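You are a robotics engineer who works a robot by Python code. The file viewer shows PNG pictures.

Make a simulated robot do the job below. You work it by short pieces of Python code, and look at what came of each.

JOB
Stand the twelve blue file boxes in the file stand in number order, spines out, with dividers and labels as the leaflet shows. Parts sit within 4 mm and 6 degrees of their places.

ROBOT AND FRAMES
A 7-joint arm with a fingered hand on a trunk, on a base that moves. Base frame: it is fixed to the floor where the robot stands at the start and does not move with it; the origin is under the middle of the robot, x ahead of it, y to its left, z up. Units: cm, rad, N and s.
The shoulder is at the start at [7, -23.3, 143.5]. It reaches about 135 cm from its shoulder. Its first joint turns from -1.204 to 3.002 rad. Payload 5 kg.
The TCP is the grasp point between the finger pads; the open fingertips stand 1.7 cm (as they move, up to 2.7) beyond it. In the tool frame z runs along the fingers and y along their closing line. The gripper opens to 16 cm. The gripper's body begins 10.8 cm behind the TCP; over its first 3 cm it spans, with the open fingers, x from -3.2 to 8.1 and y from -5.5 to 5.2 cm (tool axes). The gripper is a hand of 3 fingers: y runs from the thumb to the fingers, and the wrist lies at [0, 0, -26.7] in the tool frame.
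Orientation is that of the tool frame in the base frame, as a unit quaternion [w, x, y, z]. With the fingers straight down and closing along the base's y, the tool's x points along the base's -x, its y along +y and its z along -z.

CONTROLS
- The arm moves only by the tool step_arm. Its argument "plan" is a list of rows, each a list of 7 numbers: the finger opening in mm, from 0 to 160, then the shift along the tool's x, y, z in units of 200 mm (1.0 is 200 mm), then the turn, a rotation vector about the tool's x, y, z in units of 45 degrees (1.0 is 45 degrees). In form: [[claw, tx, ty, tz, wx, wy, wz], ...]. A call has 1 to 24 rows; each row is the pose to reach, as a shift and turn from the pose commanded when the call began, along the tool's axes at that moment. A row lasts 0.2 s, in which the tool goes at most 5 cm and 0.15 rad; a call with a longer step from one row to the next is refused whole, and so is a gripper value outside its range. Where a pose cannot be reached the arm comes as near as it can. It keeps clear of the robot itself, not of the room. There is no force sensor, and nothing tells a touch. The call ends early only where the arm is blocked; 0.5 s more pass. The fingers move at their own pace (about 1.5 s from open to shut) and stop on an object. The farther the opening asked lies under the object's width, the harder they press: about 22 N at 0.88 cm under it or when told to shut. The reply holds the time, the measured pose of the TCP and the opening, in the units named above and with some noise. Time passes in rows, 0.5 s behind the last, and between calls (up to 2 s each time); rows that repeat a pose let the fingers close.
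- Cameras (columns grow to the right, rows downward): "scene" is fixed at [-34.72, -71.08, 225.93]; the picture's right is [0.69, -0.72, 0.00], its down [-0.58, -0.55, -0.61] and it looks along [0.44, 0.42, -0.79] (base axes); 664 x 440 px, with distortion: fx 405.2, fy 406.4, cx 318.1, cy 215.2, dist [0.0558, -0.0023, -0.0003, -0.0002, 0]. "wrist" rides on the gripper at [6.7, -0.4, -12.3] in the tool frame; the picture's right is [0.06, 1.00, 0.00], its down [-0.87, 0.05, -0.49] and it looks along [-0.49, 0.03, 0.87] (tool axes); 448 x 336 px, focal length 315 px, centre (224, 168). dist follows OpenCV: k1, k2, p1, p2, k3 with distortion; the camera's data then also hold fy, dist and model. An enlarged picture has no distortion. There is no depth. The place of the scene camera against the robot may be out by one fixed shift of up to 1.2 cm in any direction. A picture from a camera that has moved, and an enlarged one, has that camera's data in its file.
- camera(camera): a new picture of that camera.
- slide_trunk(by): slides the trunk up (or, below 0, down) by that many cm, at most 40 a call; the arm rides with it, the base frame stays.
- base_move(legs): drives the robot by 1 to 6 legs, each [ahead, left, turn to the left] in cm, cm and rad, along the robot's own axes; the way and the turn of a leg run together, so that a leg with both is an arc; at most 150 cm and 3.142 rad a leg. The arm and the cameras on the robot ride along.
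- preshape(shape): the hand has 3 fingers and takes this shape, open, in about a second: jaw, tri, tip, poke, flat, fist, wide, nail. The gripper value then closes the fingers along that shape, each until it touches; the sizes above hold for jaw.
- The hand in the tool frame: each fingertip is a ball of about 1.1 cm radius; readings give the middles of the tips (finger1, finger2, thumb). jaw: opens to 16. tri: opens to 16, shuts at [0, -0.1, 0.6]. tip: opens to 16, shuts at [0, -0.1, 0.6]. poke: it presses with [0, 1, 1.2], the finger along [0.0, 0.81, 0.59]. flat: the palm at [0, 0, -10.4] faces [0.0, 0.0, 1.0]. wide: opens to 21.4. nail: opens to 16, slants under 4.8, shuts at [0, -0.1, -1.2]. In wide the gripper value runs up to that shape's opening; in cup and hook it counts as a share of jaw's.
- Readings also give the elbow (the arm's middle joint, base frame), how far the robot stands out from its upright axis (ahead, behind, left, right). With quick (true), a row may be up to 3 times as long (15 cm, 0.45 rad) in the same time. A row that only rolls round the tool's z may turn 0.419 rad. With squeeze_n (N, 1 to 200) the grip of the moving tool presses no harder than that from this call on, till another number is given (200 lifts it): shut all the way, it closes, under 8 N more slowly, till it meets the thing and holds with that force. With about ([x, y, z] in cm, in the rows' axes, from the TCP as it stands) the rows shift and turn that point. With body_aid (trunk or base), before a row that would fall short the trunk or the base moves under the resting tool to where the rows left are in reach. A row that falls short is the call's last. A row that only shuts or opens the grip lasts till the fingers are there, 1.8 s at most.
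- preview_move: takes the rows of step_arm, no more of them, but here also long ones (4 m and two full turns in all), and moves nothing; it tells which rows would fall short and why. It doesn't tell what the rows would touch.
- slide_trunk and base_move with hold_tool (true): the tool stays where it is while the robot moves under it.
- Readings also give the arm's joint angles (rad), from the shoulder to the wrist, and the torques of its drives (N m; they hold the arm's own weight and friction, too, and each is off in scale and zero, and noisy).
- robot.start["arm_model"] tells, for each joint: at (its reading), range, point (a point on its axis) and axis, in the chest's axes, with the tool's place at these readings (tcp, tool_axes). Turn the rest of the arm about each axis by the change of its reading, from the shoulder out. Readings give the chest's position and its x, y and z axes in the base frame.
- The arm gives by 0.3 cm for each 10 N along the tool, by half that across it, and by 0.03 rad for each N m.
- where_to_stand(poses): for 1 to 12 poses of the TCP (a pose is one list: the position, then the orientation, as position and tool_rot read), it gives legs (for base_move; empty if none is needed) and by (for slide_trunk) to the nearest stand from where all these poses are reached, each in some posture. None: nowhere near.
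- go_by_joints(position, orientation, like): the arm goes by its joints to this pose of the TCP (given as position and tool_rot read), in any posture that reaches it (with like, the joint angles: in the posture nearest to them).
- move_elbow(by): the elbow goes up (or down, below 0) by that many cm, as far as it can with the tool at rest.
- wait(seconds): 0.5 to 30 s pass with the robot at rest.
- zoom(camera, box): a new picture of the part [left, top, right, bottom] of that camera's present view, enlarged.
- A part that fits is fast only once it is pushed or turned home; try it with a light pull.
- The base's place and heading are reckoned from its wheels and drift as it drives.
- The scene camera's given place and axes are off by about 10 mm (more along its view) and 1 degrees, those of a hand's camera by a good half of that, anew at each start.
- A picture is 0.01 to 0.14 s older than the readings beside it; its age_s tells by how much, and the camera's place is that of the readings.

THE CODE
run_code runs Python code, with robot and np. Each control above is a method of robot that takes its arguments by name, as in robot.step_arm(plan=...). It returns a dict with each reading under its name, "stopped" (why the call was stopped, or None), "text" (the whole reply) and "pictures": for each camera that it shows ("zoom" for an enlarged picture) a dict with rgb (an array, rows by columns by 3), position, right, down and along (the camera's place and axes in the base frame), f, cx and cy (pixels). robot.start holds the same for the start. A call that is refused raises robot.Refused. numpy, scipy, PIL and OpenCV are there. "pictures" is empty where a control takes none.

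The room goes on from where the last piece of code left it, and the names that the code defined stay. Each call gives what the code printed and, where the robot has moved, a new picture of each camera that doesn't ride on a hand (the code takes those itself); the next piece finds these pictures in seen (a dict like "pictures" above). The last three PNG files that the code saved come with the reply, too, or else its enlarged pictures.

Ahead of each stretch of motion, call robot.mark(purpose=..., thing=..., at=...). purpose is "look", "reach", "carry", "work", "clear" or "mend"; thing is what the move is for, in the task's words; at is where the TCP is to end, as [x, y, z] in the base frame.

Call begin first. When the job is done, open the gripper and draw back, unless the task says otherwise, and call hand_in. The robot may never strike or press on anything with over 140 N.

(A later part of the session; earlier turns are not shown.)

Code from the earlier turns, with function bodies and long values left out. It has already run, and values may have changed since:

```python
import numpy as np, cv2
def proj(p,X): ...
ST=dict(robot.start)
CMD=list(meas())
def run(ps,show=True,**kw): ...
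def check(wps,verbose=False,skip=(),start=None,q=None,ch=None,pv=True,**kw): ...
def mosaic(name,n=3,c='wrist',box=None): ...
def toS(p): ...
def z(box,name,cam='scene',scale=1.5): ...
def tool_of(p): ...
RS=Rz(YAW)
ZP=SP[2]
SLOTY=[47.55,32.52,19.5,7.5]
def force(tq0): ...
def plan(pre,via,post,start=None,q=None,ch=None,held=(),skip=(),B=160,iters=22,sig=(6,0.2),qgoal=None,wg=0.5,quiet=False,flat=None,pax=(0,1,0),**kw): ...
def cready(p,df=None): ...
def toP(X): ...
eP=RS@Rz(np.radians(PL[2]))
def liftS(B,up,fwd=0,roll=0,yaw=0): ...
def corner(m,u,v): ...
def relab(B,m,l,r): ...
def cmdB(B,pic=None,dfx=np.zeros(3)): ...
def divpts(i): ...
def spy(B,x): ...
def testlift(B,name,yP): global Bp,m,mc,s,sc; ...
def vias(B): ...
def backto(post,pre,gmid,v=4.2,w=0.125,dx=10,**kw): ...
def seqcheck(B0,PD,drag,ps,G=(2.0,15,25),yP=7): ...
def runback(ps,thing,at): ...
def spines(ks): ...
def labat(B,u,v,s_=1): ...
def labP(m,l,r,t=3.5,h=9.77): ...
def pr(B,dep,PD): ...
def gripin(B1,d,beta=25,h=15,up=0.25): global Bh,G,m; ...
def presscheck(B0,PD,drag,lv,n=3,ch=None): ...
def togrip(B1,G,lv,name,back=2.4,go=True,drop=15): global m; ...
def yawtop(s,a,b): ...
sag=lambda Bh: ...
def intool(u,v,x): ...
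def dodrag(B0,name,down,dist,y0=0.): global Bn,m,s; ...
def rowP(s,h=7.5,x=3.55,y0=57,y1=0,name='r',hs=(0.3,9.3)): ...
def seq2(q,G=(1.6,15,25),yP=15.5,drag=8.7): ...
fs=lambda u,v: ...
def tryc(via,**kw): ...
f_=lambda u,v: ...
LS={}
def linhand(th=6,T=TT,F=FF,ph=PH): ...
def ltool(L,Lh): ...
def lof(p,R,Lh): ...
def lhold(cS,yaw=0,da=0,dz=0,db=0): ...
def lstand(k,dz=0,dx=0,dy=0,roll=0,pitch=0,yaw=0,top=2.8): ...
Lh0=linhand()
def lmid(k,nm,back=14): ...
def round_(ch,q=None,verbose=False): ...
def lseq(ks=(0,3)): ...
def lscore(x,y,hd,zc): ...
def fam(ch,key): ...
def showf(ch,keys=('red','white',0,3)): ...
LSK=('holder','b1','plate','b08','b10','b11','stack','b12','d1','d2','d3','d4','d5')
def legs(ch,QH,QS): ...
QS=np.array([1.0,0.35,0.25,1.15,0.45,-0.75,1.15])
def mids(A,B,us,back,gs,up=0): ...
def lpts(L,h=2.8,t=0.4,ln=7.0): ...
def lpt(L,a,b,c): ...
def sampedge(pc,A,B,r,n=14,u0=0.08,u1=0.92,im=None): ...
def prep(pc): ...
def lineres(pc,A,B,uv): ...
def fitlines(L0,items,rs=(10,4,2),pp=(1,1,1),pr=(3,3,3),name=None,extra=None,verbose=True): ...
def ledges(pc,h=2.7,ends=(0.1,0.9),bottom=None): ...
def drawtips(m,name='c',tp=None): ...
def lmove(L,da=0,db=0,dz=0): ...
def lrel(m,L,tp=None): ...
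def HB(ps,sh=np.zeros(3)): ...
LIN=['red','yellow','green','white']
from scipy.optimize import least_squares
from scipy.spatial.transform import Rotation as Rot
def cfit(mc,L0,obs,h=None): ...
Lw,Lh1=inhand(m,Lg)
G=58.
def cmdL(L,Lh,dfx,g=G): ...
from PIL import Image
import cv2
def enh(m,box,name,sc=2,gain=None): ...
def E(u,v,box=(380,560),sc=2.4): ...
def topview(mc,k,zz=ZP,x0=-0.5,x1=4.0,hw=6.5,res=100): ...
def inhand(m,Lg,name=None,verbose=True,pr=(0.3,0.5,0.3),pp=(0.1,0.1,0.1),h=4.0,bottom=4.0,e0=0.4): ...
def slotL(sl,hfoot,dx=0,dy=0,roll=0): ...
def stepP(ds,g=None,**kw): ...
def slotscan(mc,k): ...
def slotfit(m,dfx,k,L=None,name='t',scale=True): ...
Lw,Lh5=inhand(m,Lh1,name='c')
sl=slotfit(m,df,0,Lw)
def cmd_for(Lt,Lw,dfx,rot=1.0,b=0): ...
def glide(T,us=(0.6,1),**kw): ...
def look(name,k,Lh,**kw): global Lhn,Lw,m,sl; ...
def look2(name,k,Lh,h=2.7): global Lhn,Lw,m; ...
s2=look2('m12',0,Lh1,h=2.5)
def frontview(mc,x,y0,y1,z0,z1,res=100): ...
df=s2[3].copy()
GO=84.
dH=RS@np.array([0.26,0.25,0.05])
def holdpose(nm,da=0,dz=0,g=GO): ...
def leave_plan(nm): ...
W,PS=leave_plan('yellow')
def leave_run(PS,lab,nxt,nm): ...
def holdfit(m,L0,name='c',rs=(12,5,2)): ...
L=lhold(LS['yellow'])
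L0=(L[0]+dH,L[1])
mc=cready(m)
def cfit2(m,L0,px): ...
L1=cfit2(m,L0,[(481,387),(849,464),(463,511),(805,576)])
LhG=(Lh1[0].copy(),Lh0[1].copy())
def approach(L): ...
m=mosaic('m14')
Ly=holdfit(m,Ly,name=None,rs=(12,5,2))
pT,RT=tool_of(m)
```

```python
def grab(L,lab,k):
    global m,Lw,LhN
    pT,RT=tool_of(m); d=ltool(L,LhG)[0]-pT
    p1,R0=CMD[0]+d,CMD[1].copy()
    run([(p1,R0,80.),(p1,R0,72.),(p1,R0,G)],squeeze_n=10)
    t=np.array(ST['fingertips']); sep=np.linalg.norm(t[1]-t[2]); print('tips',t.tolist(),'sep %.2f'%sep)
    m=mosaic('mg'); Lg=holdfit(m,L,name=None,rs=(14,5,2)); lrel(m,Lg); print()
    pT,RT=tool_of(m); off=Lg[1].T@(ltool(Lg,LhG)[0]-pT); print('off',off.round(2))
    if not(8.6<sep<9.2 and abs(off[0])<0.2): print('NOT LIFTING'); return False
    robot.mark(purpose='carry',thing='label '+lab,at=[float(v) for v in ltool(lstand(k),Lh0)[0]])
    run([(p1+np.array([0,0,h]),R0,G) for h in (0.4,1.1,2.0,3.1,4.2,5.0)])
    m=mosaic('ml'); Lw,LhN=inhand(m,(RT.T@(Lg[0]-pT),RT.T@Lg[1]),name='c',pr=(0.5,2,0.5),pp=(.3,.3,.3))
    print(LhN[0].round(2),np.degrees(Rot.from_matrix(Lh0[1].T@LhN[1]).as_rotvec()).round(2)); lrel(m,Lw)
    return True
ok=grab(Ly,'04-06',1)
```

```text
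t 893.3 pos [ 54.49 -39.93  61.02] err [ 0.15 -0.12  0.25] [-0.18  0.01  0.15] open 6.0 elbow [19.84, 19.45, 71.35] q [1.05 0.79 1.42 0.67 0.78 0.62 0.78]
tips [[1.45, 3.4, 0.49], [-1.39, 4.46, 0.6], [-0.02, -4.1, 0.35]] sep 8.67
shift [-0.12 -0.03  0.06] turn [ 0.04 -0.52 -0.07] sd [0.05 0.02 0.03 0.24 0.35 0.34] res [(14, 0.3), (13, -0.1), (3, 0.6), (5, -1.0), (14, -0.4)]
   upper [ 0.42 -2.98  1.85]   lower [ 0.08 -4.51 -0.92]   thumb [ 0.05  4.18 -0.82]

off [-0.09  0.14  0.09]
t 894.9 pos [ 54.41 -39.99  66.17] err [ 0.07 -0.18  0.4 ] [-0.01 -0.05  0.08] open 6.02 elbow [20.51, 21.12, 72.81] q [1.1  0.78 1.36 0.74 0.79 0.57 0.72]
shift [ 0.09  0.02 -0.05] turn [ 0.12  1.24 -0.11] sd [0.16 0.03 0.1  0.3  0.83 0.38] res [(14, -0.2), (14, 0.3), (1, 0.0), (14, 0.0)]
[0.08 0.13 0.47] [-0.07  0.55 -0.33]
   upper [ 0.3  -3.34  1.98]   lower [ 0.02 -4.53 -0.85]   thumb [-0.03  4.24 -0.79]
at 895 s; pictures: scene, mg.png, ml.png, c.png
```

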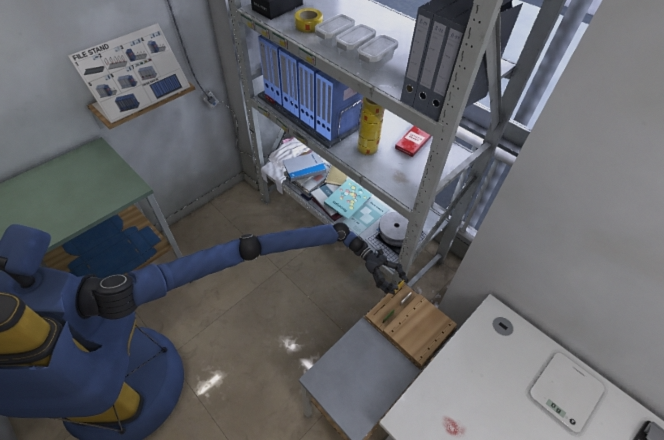

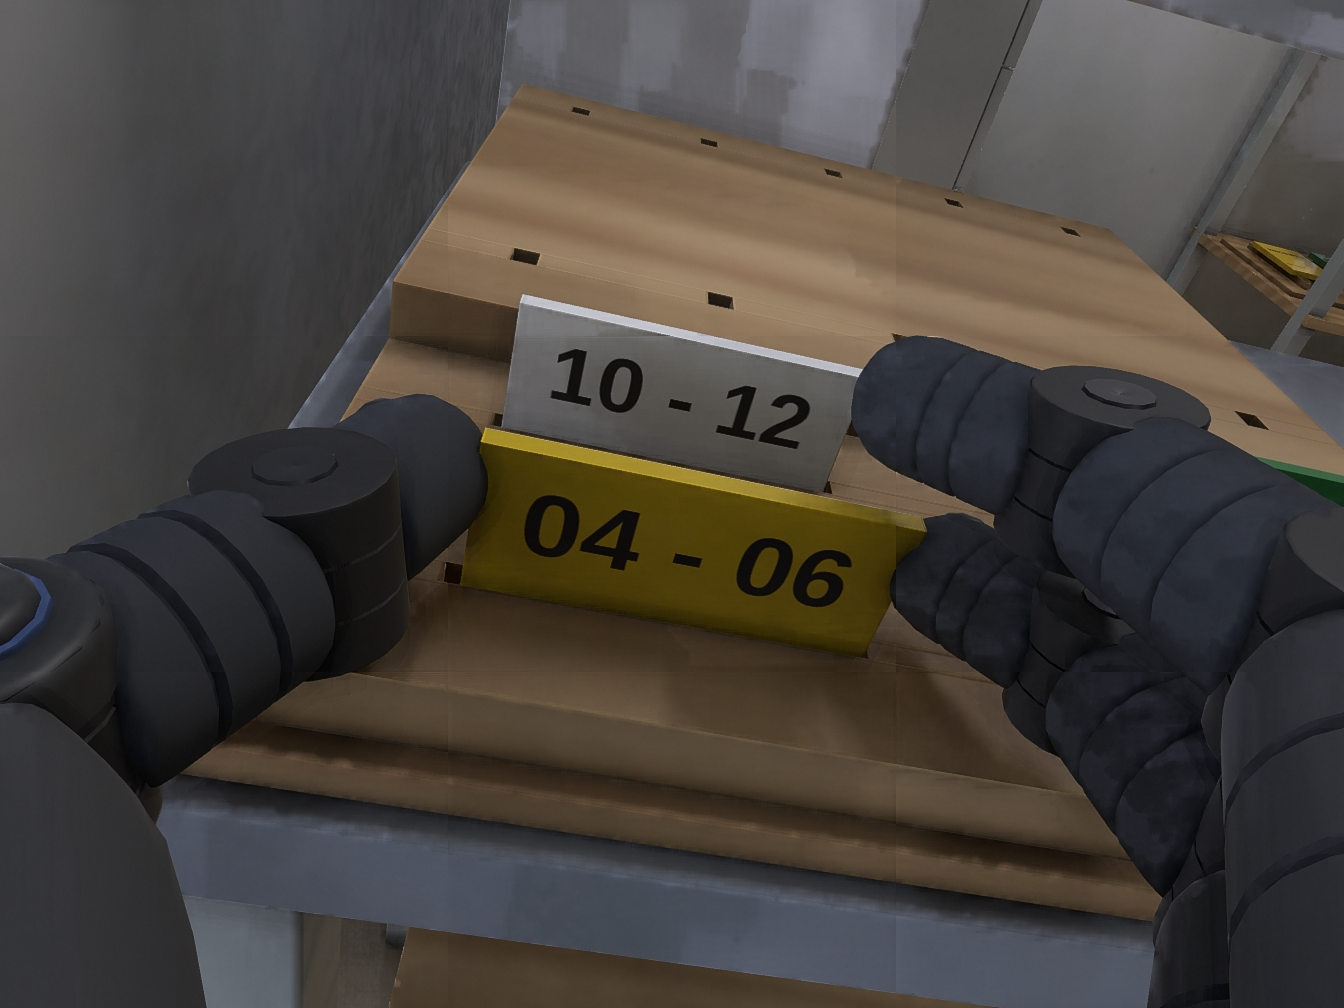

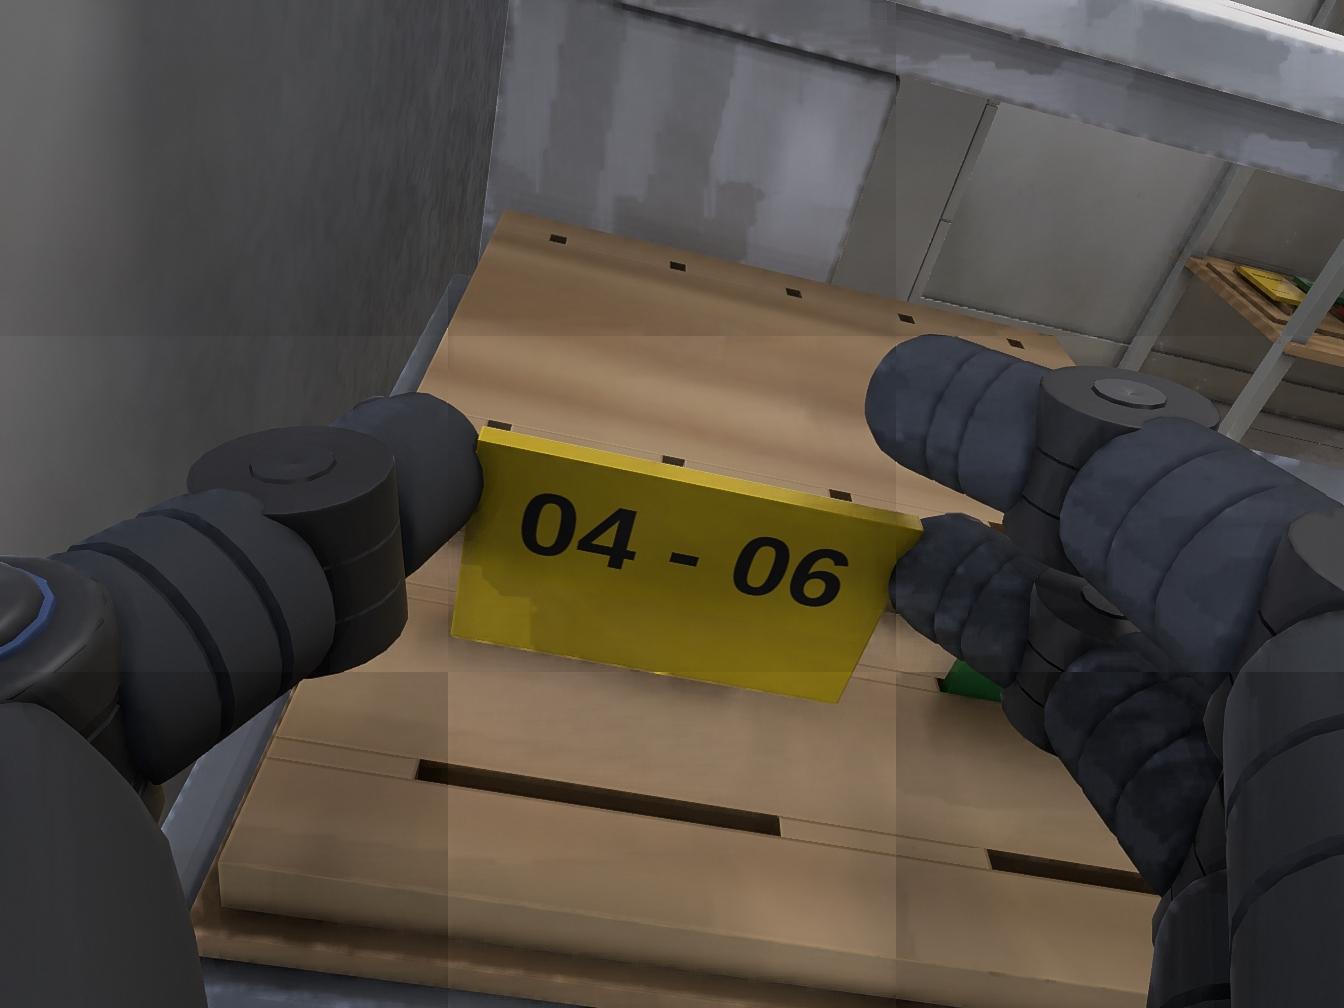

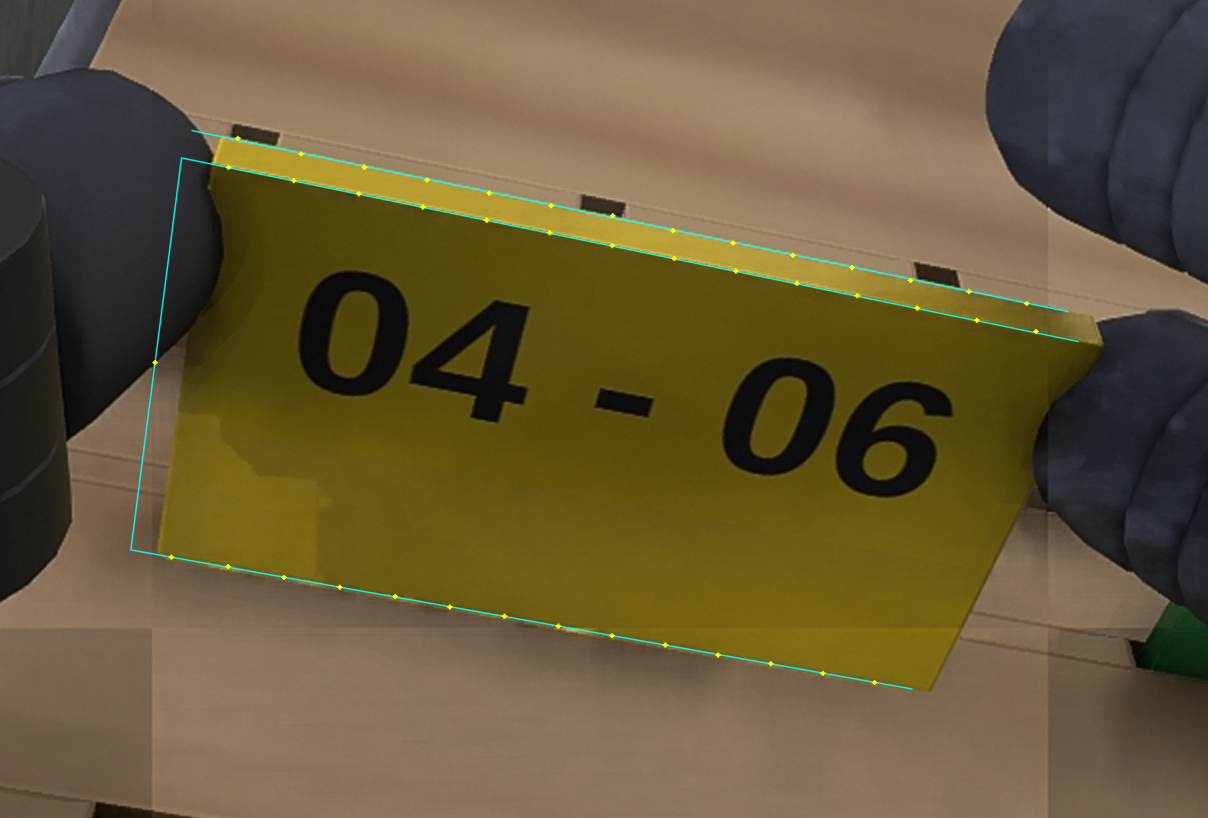

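```python
LIN.remove('yellow')
Lw,LhY=inhand(m,Lh1,name='c',pr=(0.5,1,0.5),pp=(.2,.2,.2))
print(LhY[0].round(2),np.degrees(Rot.from_matrix(Lh1[1].T@LhY[1]).as_rotvec()).round(2)); lrel(m,Lw); print()
def carry_plan(k,Lh,qs=QS):
    A=(CMD[0].copy(),CMD[1].copy(),G)
    pre=[(A[0]+np.array([0,0,2.5])-3.0*Lw[1][:,0],A[1],G)]
    s0=(1.49,SLOTY[k]+0.03,0.35)
    post=[cmdL(slotL(s0,4.0,dx=-6,dy=-0.3,roll=-3),Lh,df),cmdL(slotL(s0,1.5,dx=-0.4,dy=-0.3,roll=-3),Lh,df)]
    via=mids(pre[-1],post[0],(0.3,0.68),12,(G,G),up=0)
    W=plan(pre,via,post,skip=LSK,qgoal=qs,wg=0.4,cl=6,sc=10,sig=(3,0.25),iters=24,mg=0.3)[0]
    PS=check(W,skip=LSK,v=4.2,blend=2.5)[0]
    for v in W: print(toS(v[0]),toP(v[0]))
    return W,PS
W,PS=carry_plan(1,LhY)
print(np.array([toP(p[0]) for p in PS[-12:]]).round(1))
```

```text
shift [ 0.05 -0.   -0.01] turn [-0.03  0.16 -0.21] sd [0.03 0.02 0.02 0.25 0.31 0.35] res [(14, -0.1), (14, 0.3), (14, -0.1), (14, -0.0), (14, -0.1)]
[0.01 0.37 0.53] [-0.03  0.16 -0.21]
   upper [ 0.19 -3.09  2.04]   lower [-0.08 -4.29 -0.78]   thumb [-0.03  4.48 -0.79]

cost 2.3 margin 0.52 self 12.9 clr 6.1 err 0.1 qend [ 1.18  0.22  0.3   1.1   0.65 -0.59  0.76]
  via [-13. -33.  83.] az -34 dn -11 y_z 0.16
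  via [-10.  -4.  96.] az -2 dn 3 y_z 0.23
rows 30 min self 12.7 margin 0.58 err 0.000 clr 8 green 5 qend [ 1.19  0.2   0.34  1.1   0.65 -0.57  0.72]
every row is in reach
[-19.38 -61.5   68.33] [-17.62 -62.17  68.33]
[-12.95 -32.53  83.13] [-11.99 -33.04  83.13]
[-9.67 -3.82 95.62] [-9.5  -4.25 95.62]
[ -4.19  33.58 100.01] [ -5.04  33.29 100.01]
[ 1.41 33.43 97.51] [ 0.56 33.29 97.51]
[[-9.1 -0.7 96. ]
 [-8.6  3.3 96.5]
 [-8.1  7.3 97. ]
 [-7.6 11.3 97.4]
 [-7.2 15.3 97.9]
 [-6.7 19.4 98.4]
 [-6.2 23.4 98.9]
 [-5.7 27.4 99.3]
 [-5.2 31.3 99.7]
 [-3.  33.2 99.1]
 [-0.3 33.3 97.9]
 [ 0.6 33.3 97.5]]
at 895 s; pictures: scene, c.png
```

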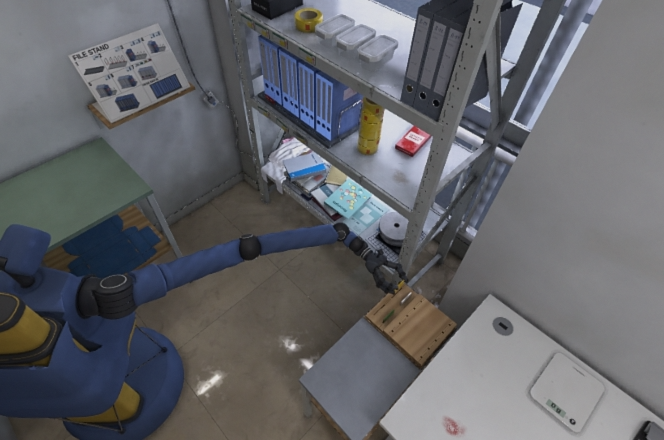

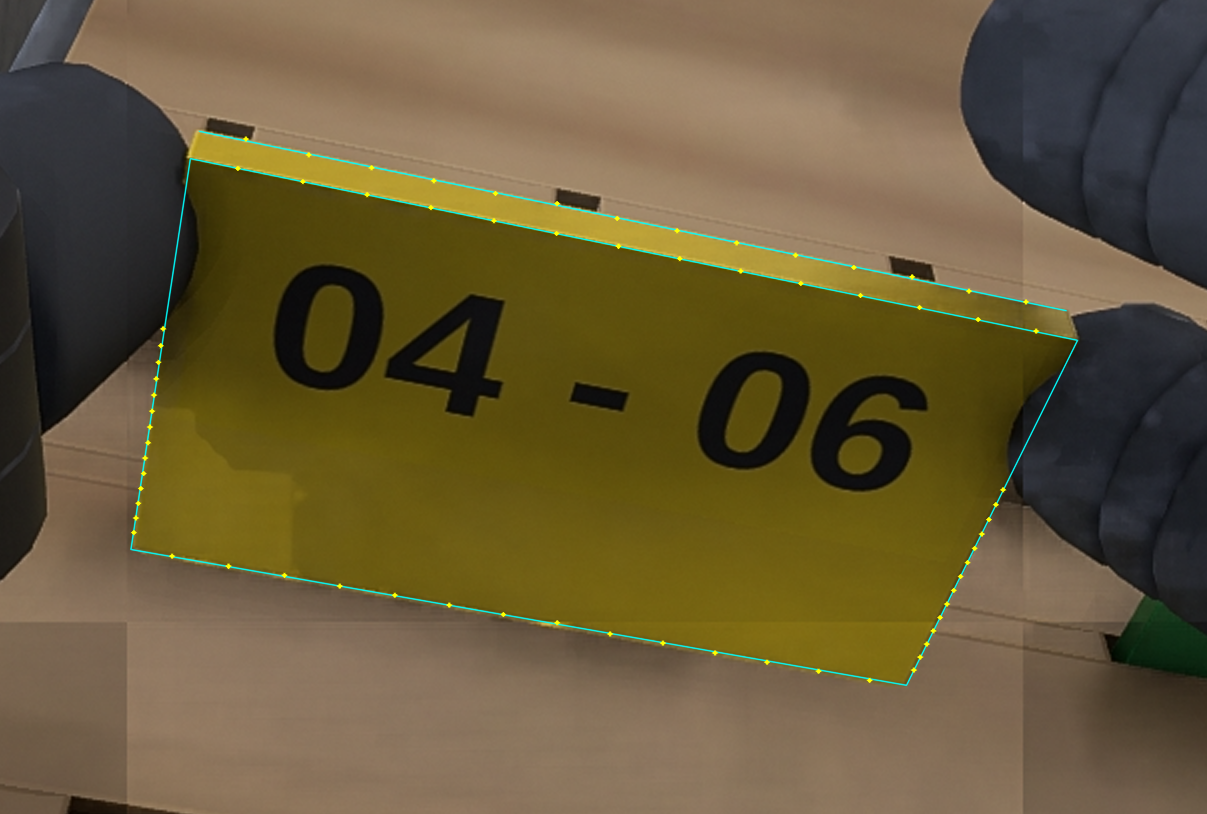

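```python
r=run(PS)
look('m15',1,LhY)
```

```text
t 902.4 pos [83.75 55.99 97.27] err [ 0.31  0.03 -0.24] [-0.13  0.2   0.05] open 6.04 elbow [15.39, 56.17, 72.22] q [ 1.19  0.19  0.34  1.12  0.66 -0.58  0.7 ]
shift [ 0.05  0.02 -0.01] turn [-0.12  0.44  0.15] sd [0.03 0.01 0.02 0.19 0.35 0.25] res [(13, 0.3), (14, -0.4), (14, -0.1), (14, 0.2), (10, 0.9)]
in hand [ 0.05  0.02 -0.01] [-0.12  0.44  0.15]
len0 7.02 dz 0.11  slot L [36.62  1.1   1.62] R [27.57  1.14  1.65] len 7.08  centre 1.376 32.600 yaw 0.22
foot-slot: L [-0.29 -0.25  1.22] R [-0.25 -0.24  1.61] rpy [-3.14  0.61  0.31]
at 902 s; pictures: scene, m15.png, t.png
```

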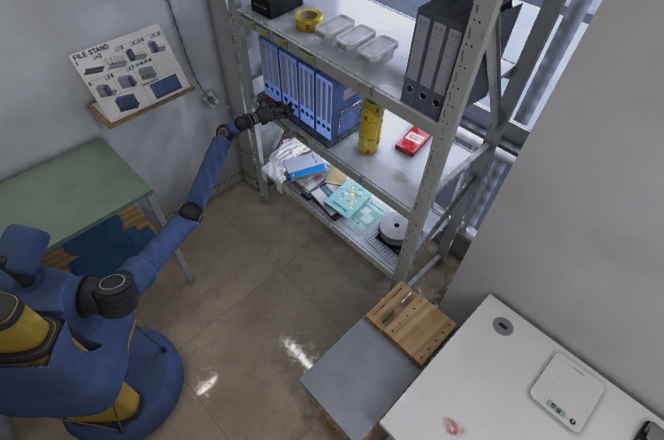

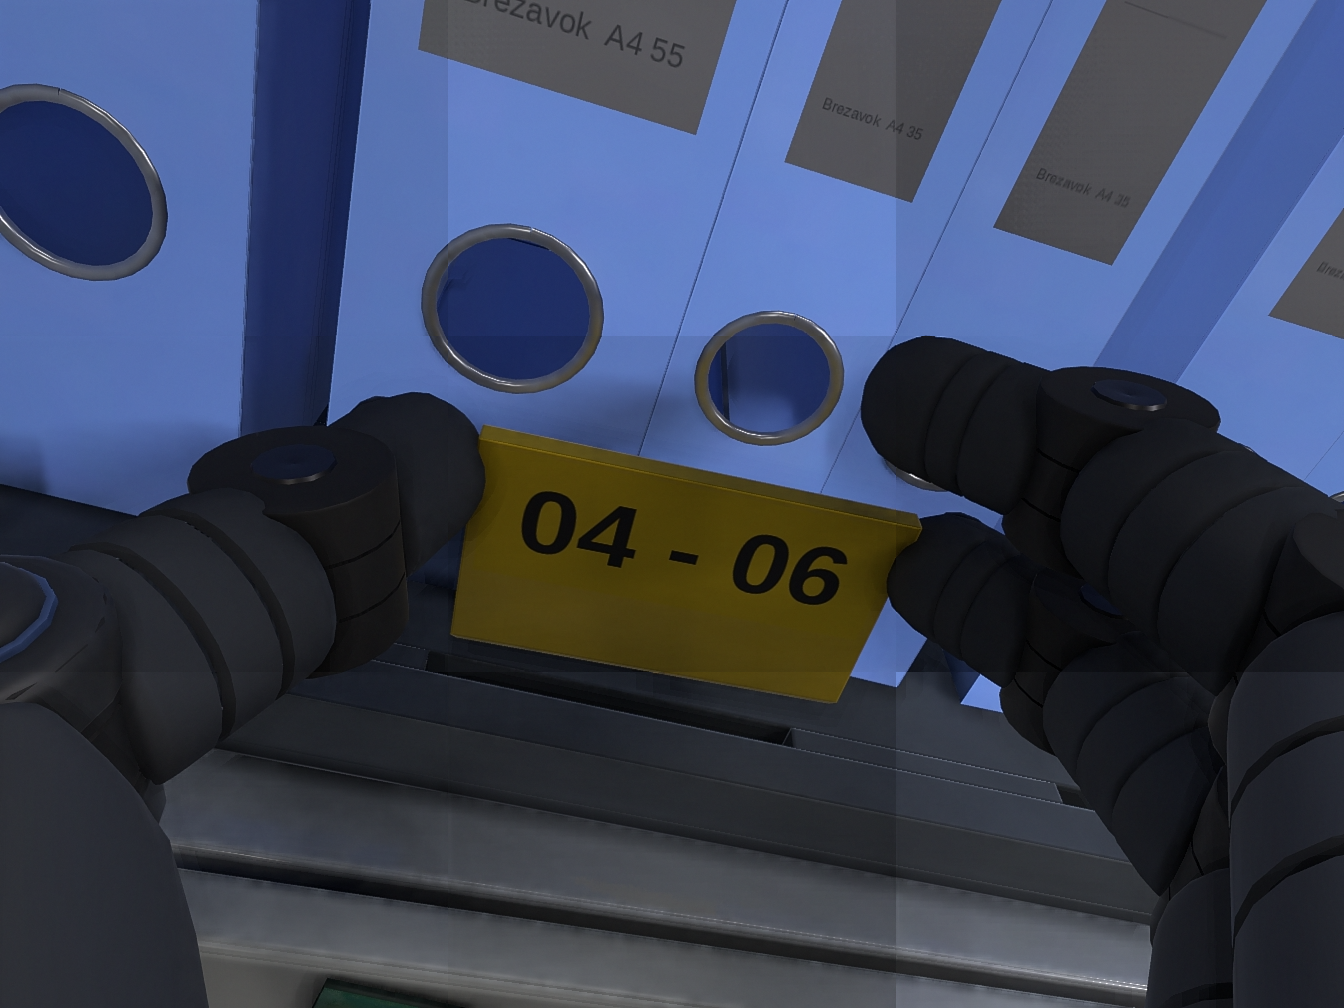

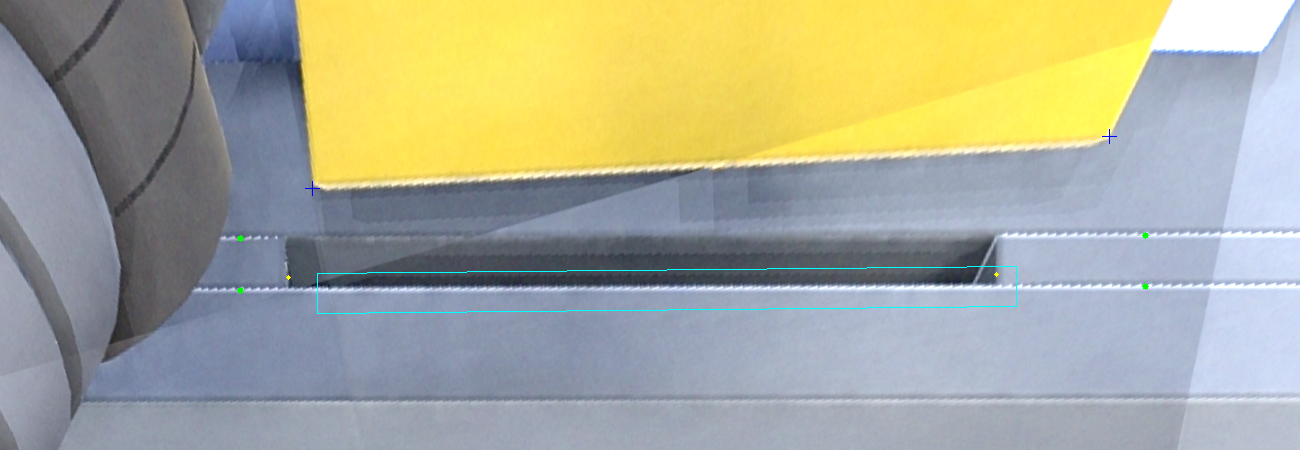

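```python
T1=cmd_for(slotL(sl,0.18+0.3,dx=-0.05,dy=-0.2,roll=-3),Lw,sl[3],rot=0.5)
print(eP.T@(T1[0]-CMD[0]))
r=glide(T1,us=(0.45,0.85,1))
look('m16',1,LhY)
```

```text
[ 0.2   0.04 -0.94]
t 903.5 pos [83.82 56.08 96.51] err [ 0.18  0.1  -0.07] [-0.04 -0.14  0.26] open 6.04 elbow [15.21, 55.97, 71.09] q [ 1.18  0.19  0.35  1.13  0.64 -0.56  0.72]
shift [0.04 0.02 0.  ] turn [-0.11  0.39  0.11] sd [0.03 0.01 0.02 0.19 0.4  0.25] res [(13, -0.4), (14, -0.2), (14, -0.1), (13, 0.3), (8, 1.4)]
in hand [0.04 0.02 0.  ] [-0.11  0.39  0.11]
len0 7.09 dz -0.02  slot L [36.62  1.3   1.82] R [27.57  1.36  1.87] len 7.08  centre 1.585 32.550 yaw 0.35
foot-slot: L [-0.14 -0.26  0.39] R [-0.12 -0.25  0.78] rpy [-3.17  0.02  0.19]
at 903 s; pictures: scene, m16.png, t.png
```

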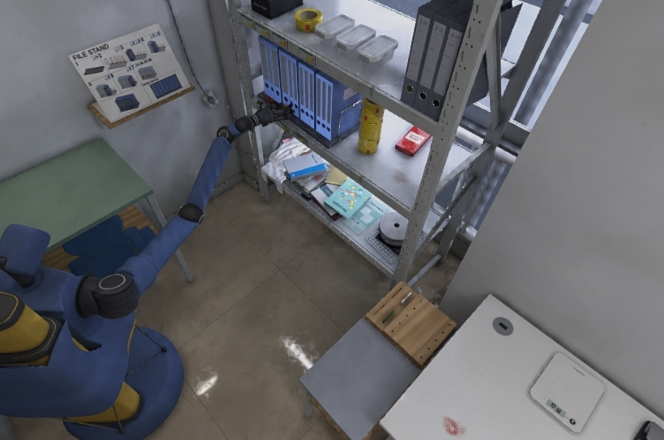

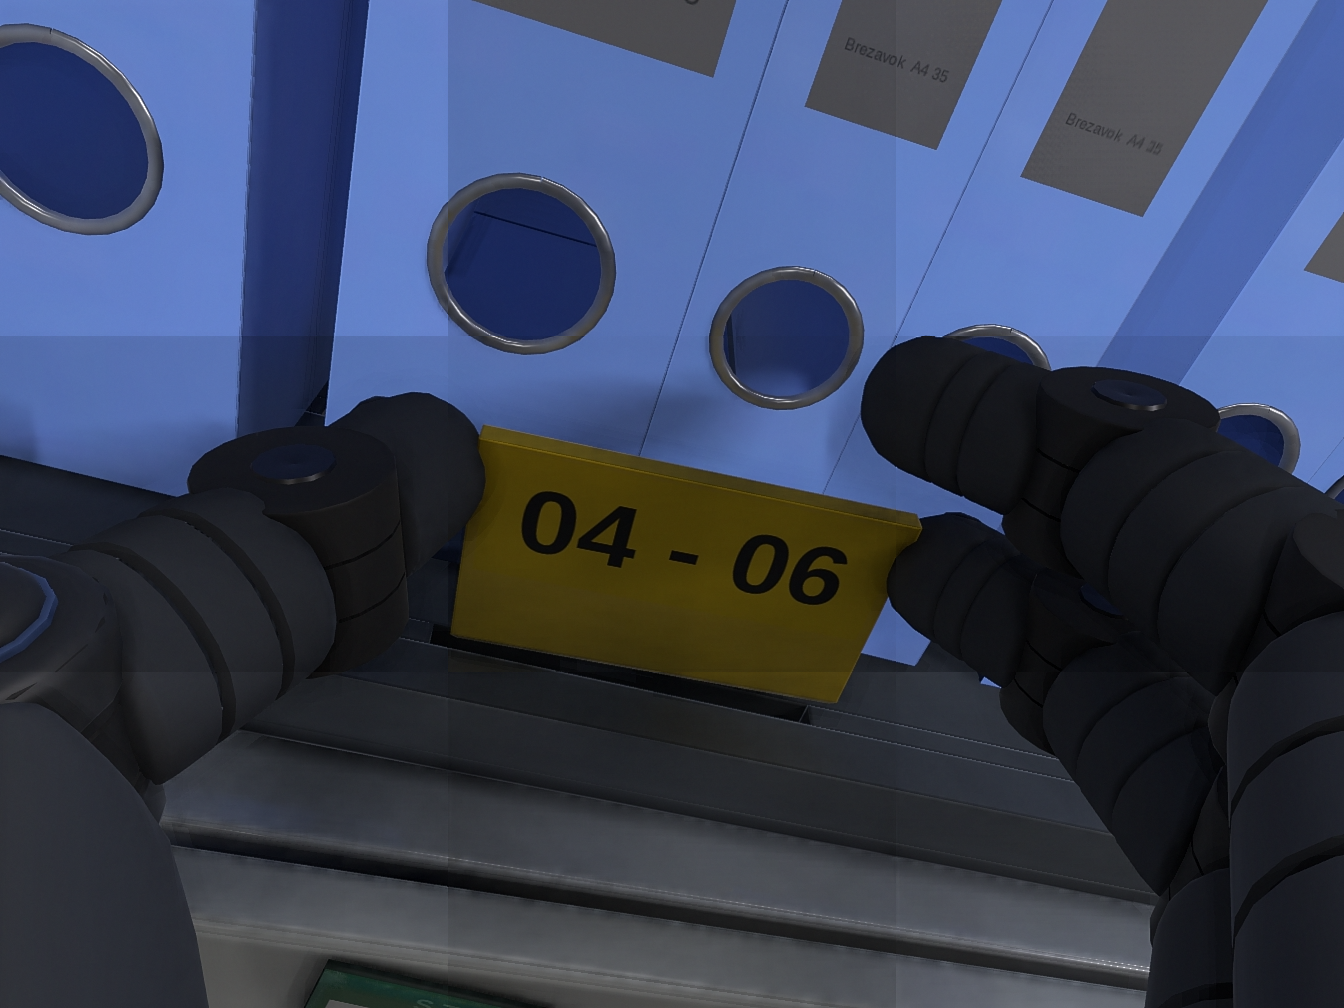

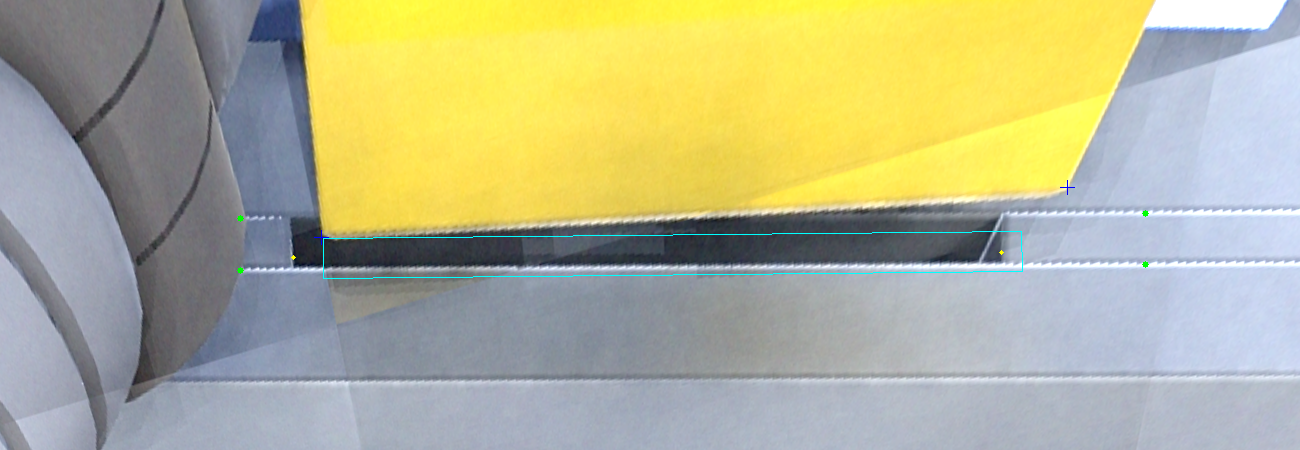

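```python
r=stepP([(0.1,0.03,-0.15),(0.13,0.06,-0.28)])
look('m17',1,LhY)
```

```text
t 904.2 pos [84.   56.17 96.28] err [ 0.22  0.15 -0.02] [ 0.04 -0.14  0.33] open 6.04 elbow [15.21, 55.97, 71.09] q [ 1.18  0.19  0.35  1.12  0.64 -0.56  0.72]
shift [0.04 0.02 0.  ] turn [-0.13  0.31  0.12] sd [0.03 0.01 0.02 0.19 0.42 0.26] res [(13, -0.2), (14, -0.2), (14, -0.1), (14, 0.2), (7, 1.7)]
in hand [0.04 0.02 0.  ] [-0.13  0.31  0.12]
len0 7.12 dz -0.07  slot L [36.62  1.42  1.93] R [27.57  1.46  1.98] len 7.08  centre 1.696 32.430 yaw 0.28
foot-slot: L [ 0.04 -0.13  0.1 ] R [ 0.06 -0.12  0.49] rpy [-3.22 -0.18  0.15]
at 904 s; pictures: scene, m17.png, t.png
```

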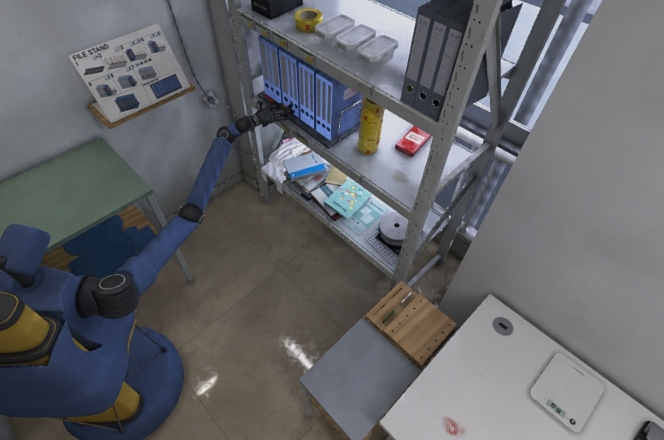

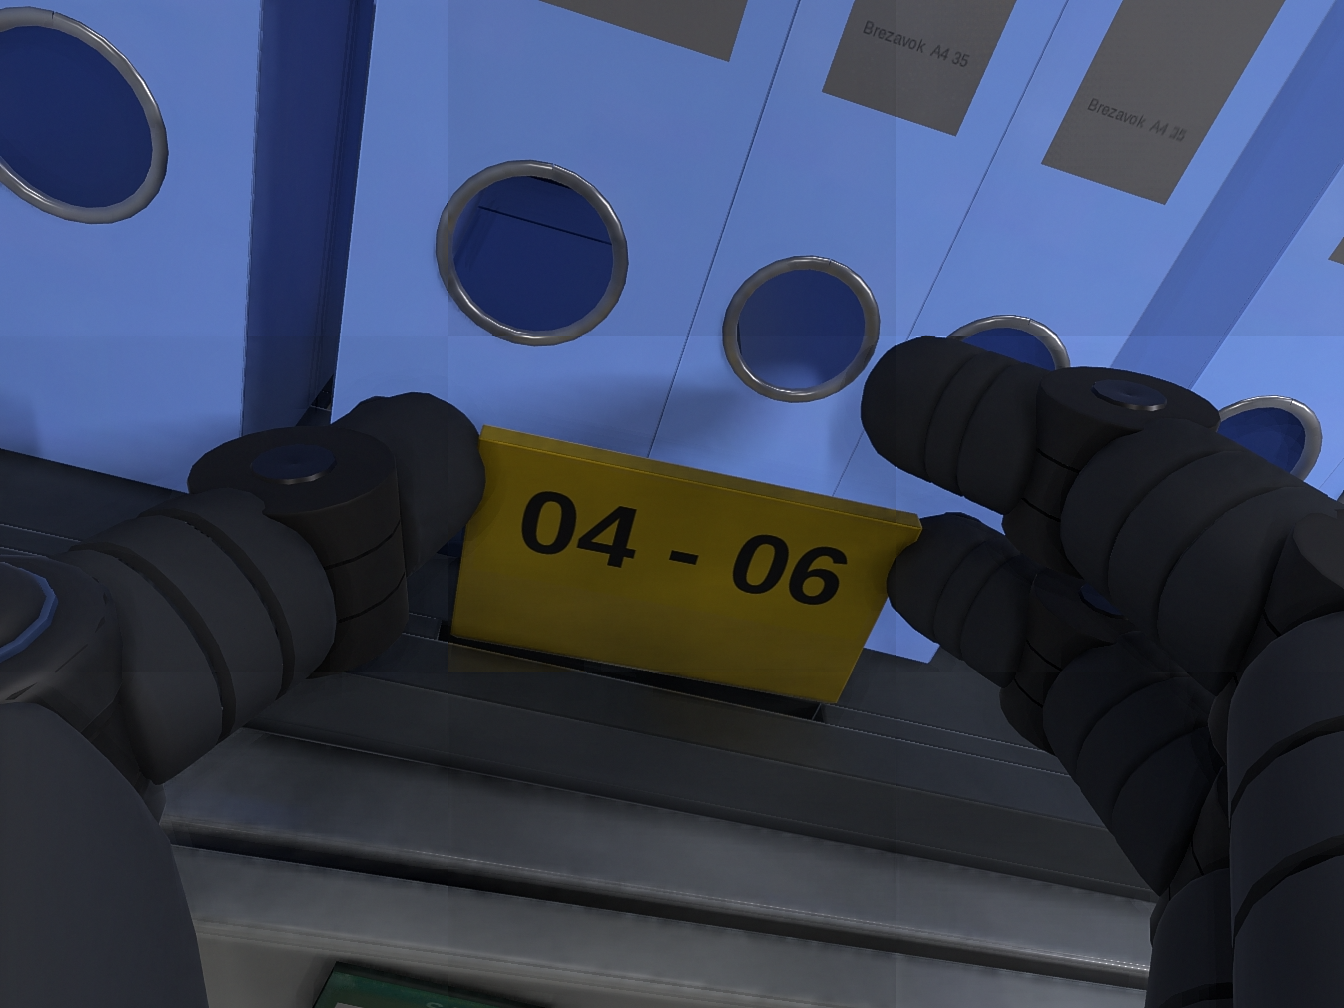

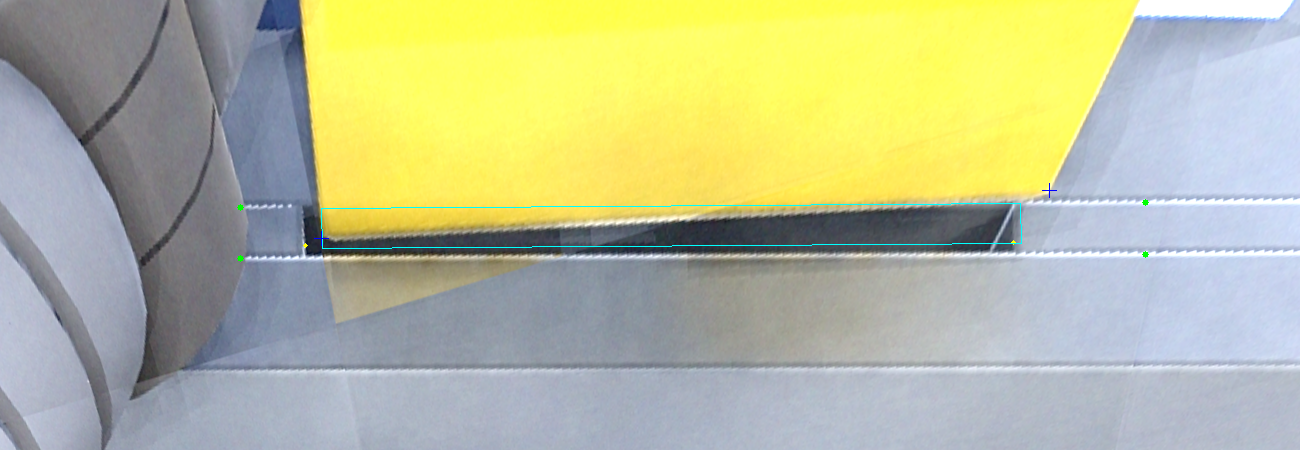

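```python
r=stepP([(-0.03,0.02,-0.2),(-0.04,0.06,-0.42)])
look('m18',1,LhY,bottom=None,h=3.5)
```

```text
t 904.9 pos [84.09 56.16 95.7 ] err [ 0.34  0.07 -0.18] [ 0.04 -0.14  0.33] open 6.04 elbow [14.97, 56.04, 71.06] q [ 1.18  0.19  0.35  1.12  0.63 -0.56  0.72]
shift [0.03 0.02 0.01] turn [-0.13 -0.04  0.05] sd [0.03 0.01 0.02 0.2  0.46 0.26] res [(13, 0.5), (14, -0.2), (12, -0.0), (13, -0.1)]
in hand [0.03 0.02 0.01] [-0.13 -0.04  0.05]
len0 7.32 dz -0.37  slot L [36.62  1.2   1.7 ] R [27.57  1.26  1.76] len 7.08  centre 1.478 32.420 yaw 0.38
foot-slot: L [ 0.54 -0.09 -0.78] R [ 0.55 -0.08 -0.38] rpy [-3.25 -0.41  0.06]
at 905 s; pictures: scene, m18.png, t.png
```

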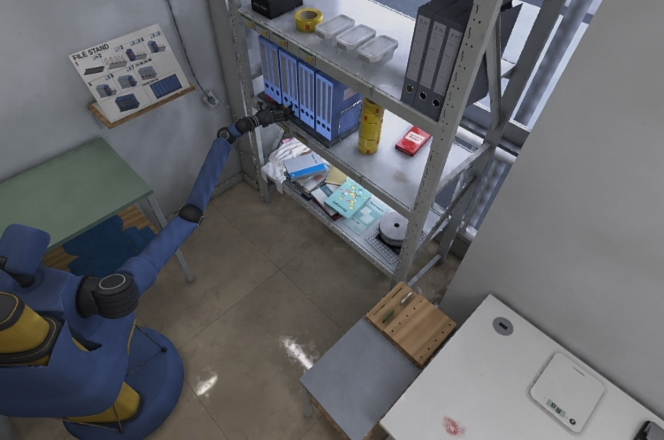

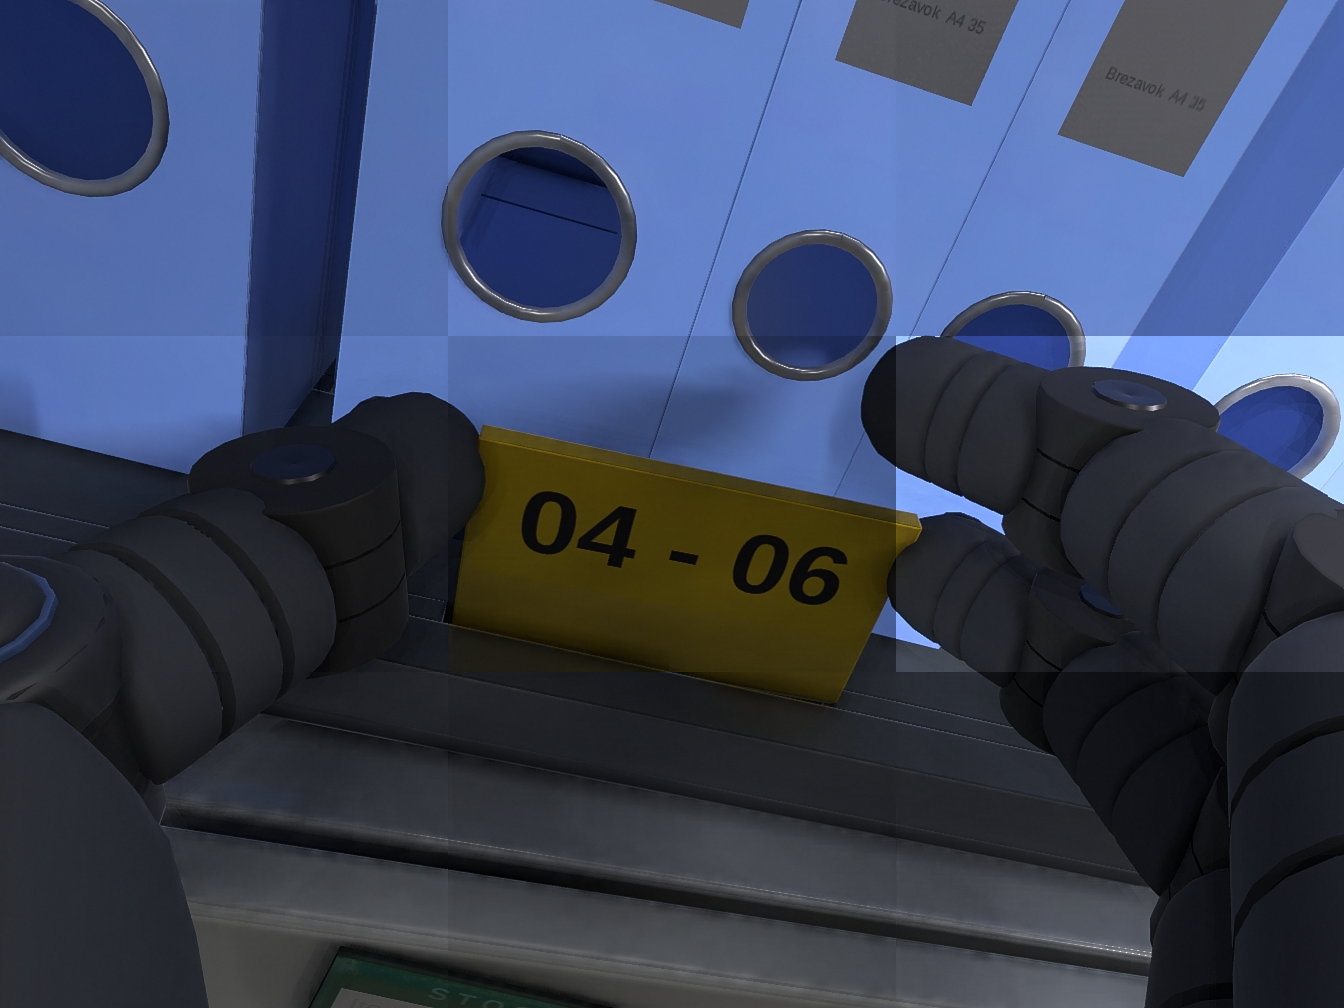

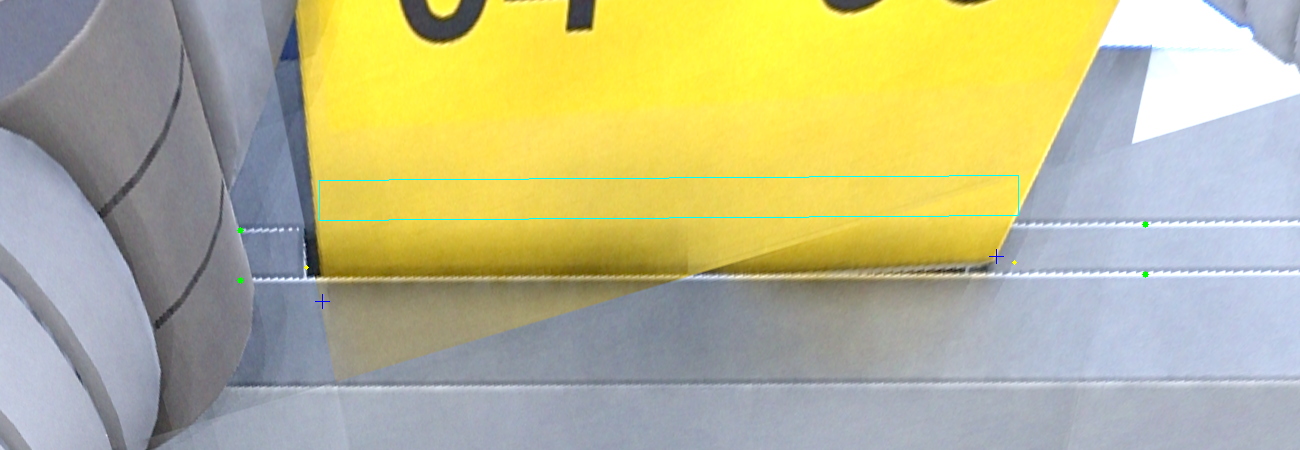

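```python
def seat(k,gapL,zL,yaw,Lh,name):
    global s2
    c=toP(lpt(Lw,0,3.5,-4)+df); dfx=df+np.array([0,0,ZP+zL-c[2]])
    s=(c[0]+3.5*np.sin(np.radians(yaw)),c[1]+gapL-3.545,yaw,dfx)
    ps=[cmd_for(slotL(s,h,dy=dy,roll=rl),Lw,dfx) for h,dy,rl in ((zL+0.17,0.01,-2.8),(-0.27,0.02,-1.8),(-0.52,0.02,-0.6),(-0.95,0,0),(-1.4,0,0),(-1.75,0,0))]
    for p in ps: print((eP.T@(p[0]-CMD[0])).round(2),end=' ')
    tq0=np.array(ST['joint torques']); run(ps); print('force',force(tq0))
    s2=look2(name,k,Lh,h=2.5)
    showfront(m,s2[3],k)
def showfront(m,dfs,k):
    mc=cready(m,dfs); im2,zs2,ys2=frontview(mc,1.29,SLOTY[k]-4.3,SLOTY[k]+4.3,-0.6,3.3)
    o=(np.clip(im2/np.percentile(im2,97),0,1)**0.7*255).astype(np.uint8).copy()
    for zz in np.arange(-0.5,3.1,0.5):
        i=int(round((zs2[0]-zz)*100)); cv2.line(o,(0,i),(30,i),(255,255,0),1); cv2.line(o,(830,i),(860,i),(255,255,0),1); cv2.putText(o,'%.1f'%zz,(32,i+4),0,0.4,(255,255,0))
    Image.fromarray(cv2.resize(o,None,fx=1.4,fy=1.4)).save('f.png')
seat(1,0.13,-0.32,0.3,LhY,'m19')
```

```text
[ 0.02  0.06 -0.02] [ 0.02 -0.   -0.13] [ 0.02 -0.09 -0.37] [ 0.02 -0.15 -0.8 ] [ 0.02 -0.15 -1.25] [ 0.02 -0.15 -1.6 ] t 906.5 pos [83.91 55.94 94.56] err [0.16 0.   0.28] [-0.41 -0.43 -0.06] open 6.04 elbow [14.38, 56.52, 70.56] q [ 1.16  0.17  0.38  1.13  0.63 -0.54  0.76]
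force [ 1.34  1.23 -7.91]
shift [ 0.05 -0.01 -0.09] turn [ 0.04 -0.21  0.05] sd [0.04 0.02 0.03 0.4  0.94 0.47] res [(14, 0.1), (12, 0.0), (14, -0.1)]
in hand [ 0.05 -0.01 -0.09] [ 0.04 -0.21  0.05]
slot L [36.62  0.5   1.05] R [27.57  1.13  1.62] len 8.26  centre 1.046 32.530 yaw 3.79
foot-slot: L [ 0.97 -0.09 -1.9 ] R [ 0.53 -0.07 -1.89] rpy [-0.09 -0.45 -3.65]
at 906 s; pictures: scene, m19.png, t.png, f.png
```

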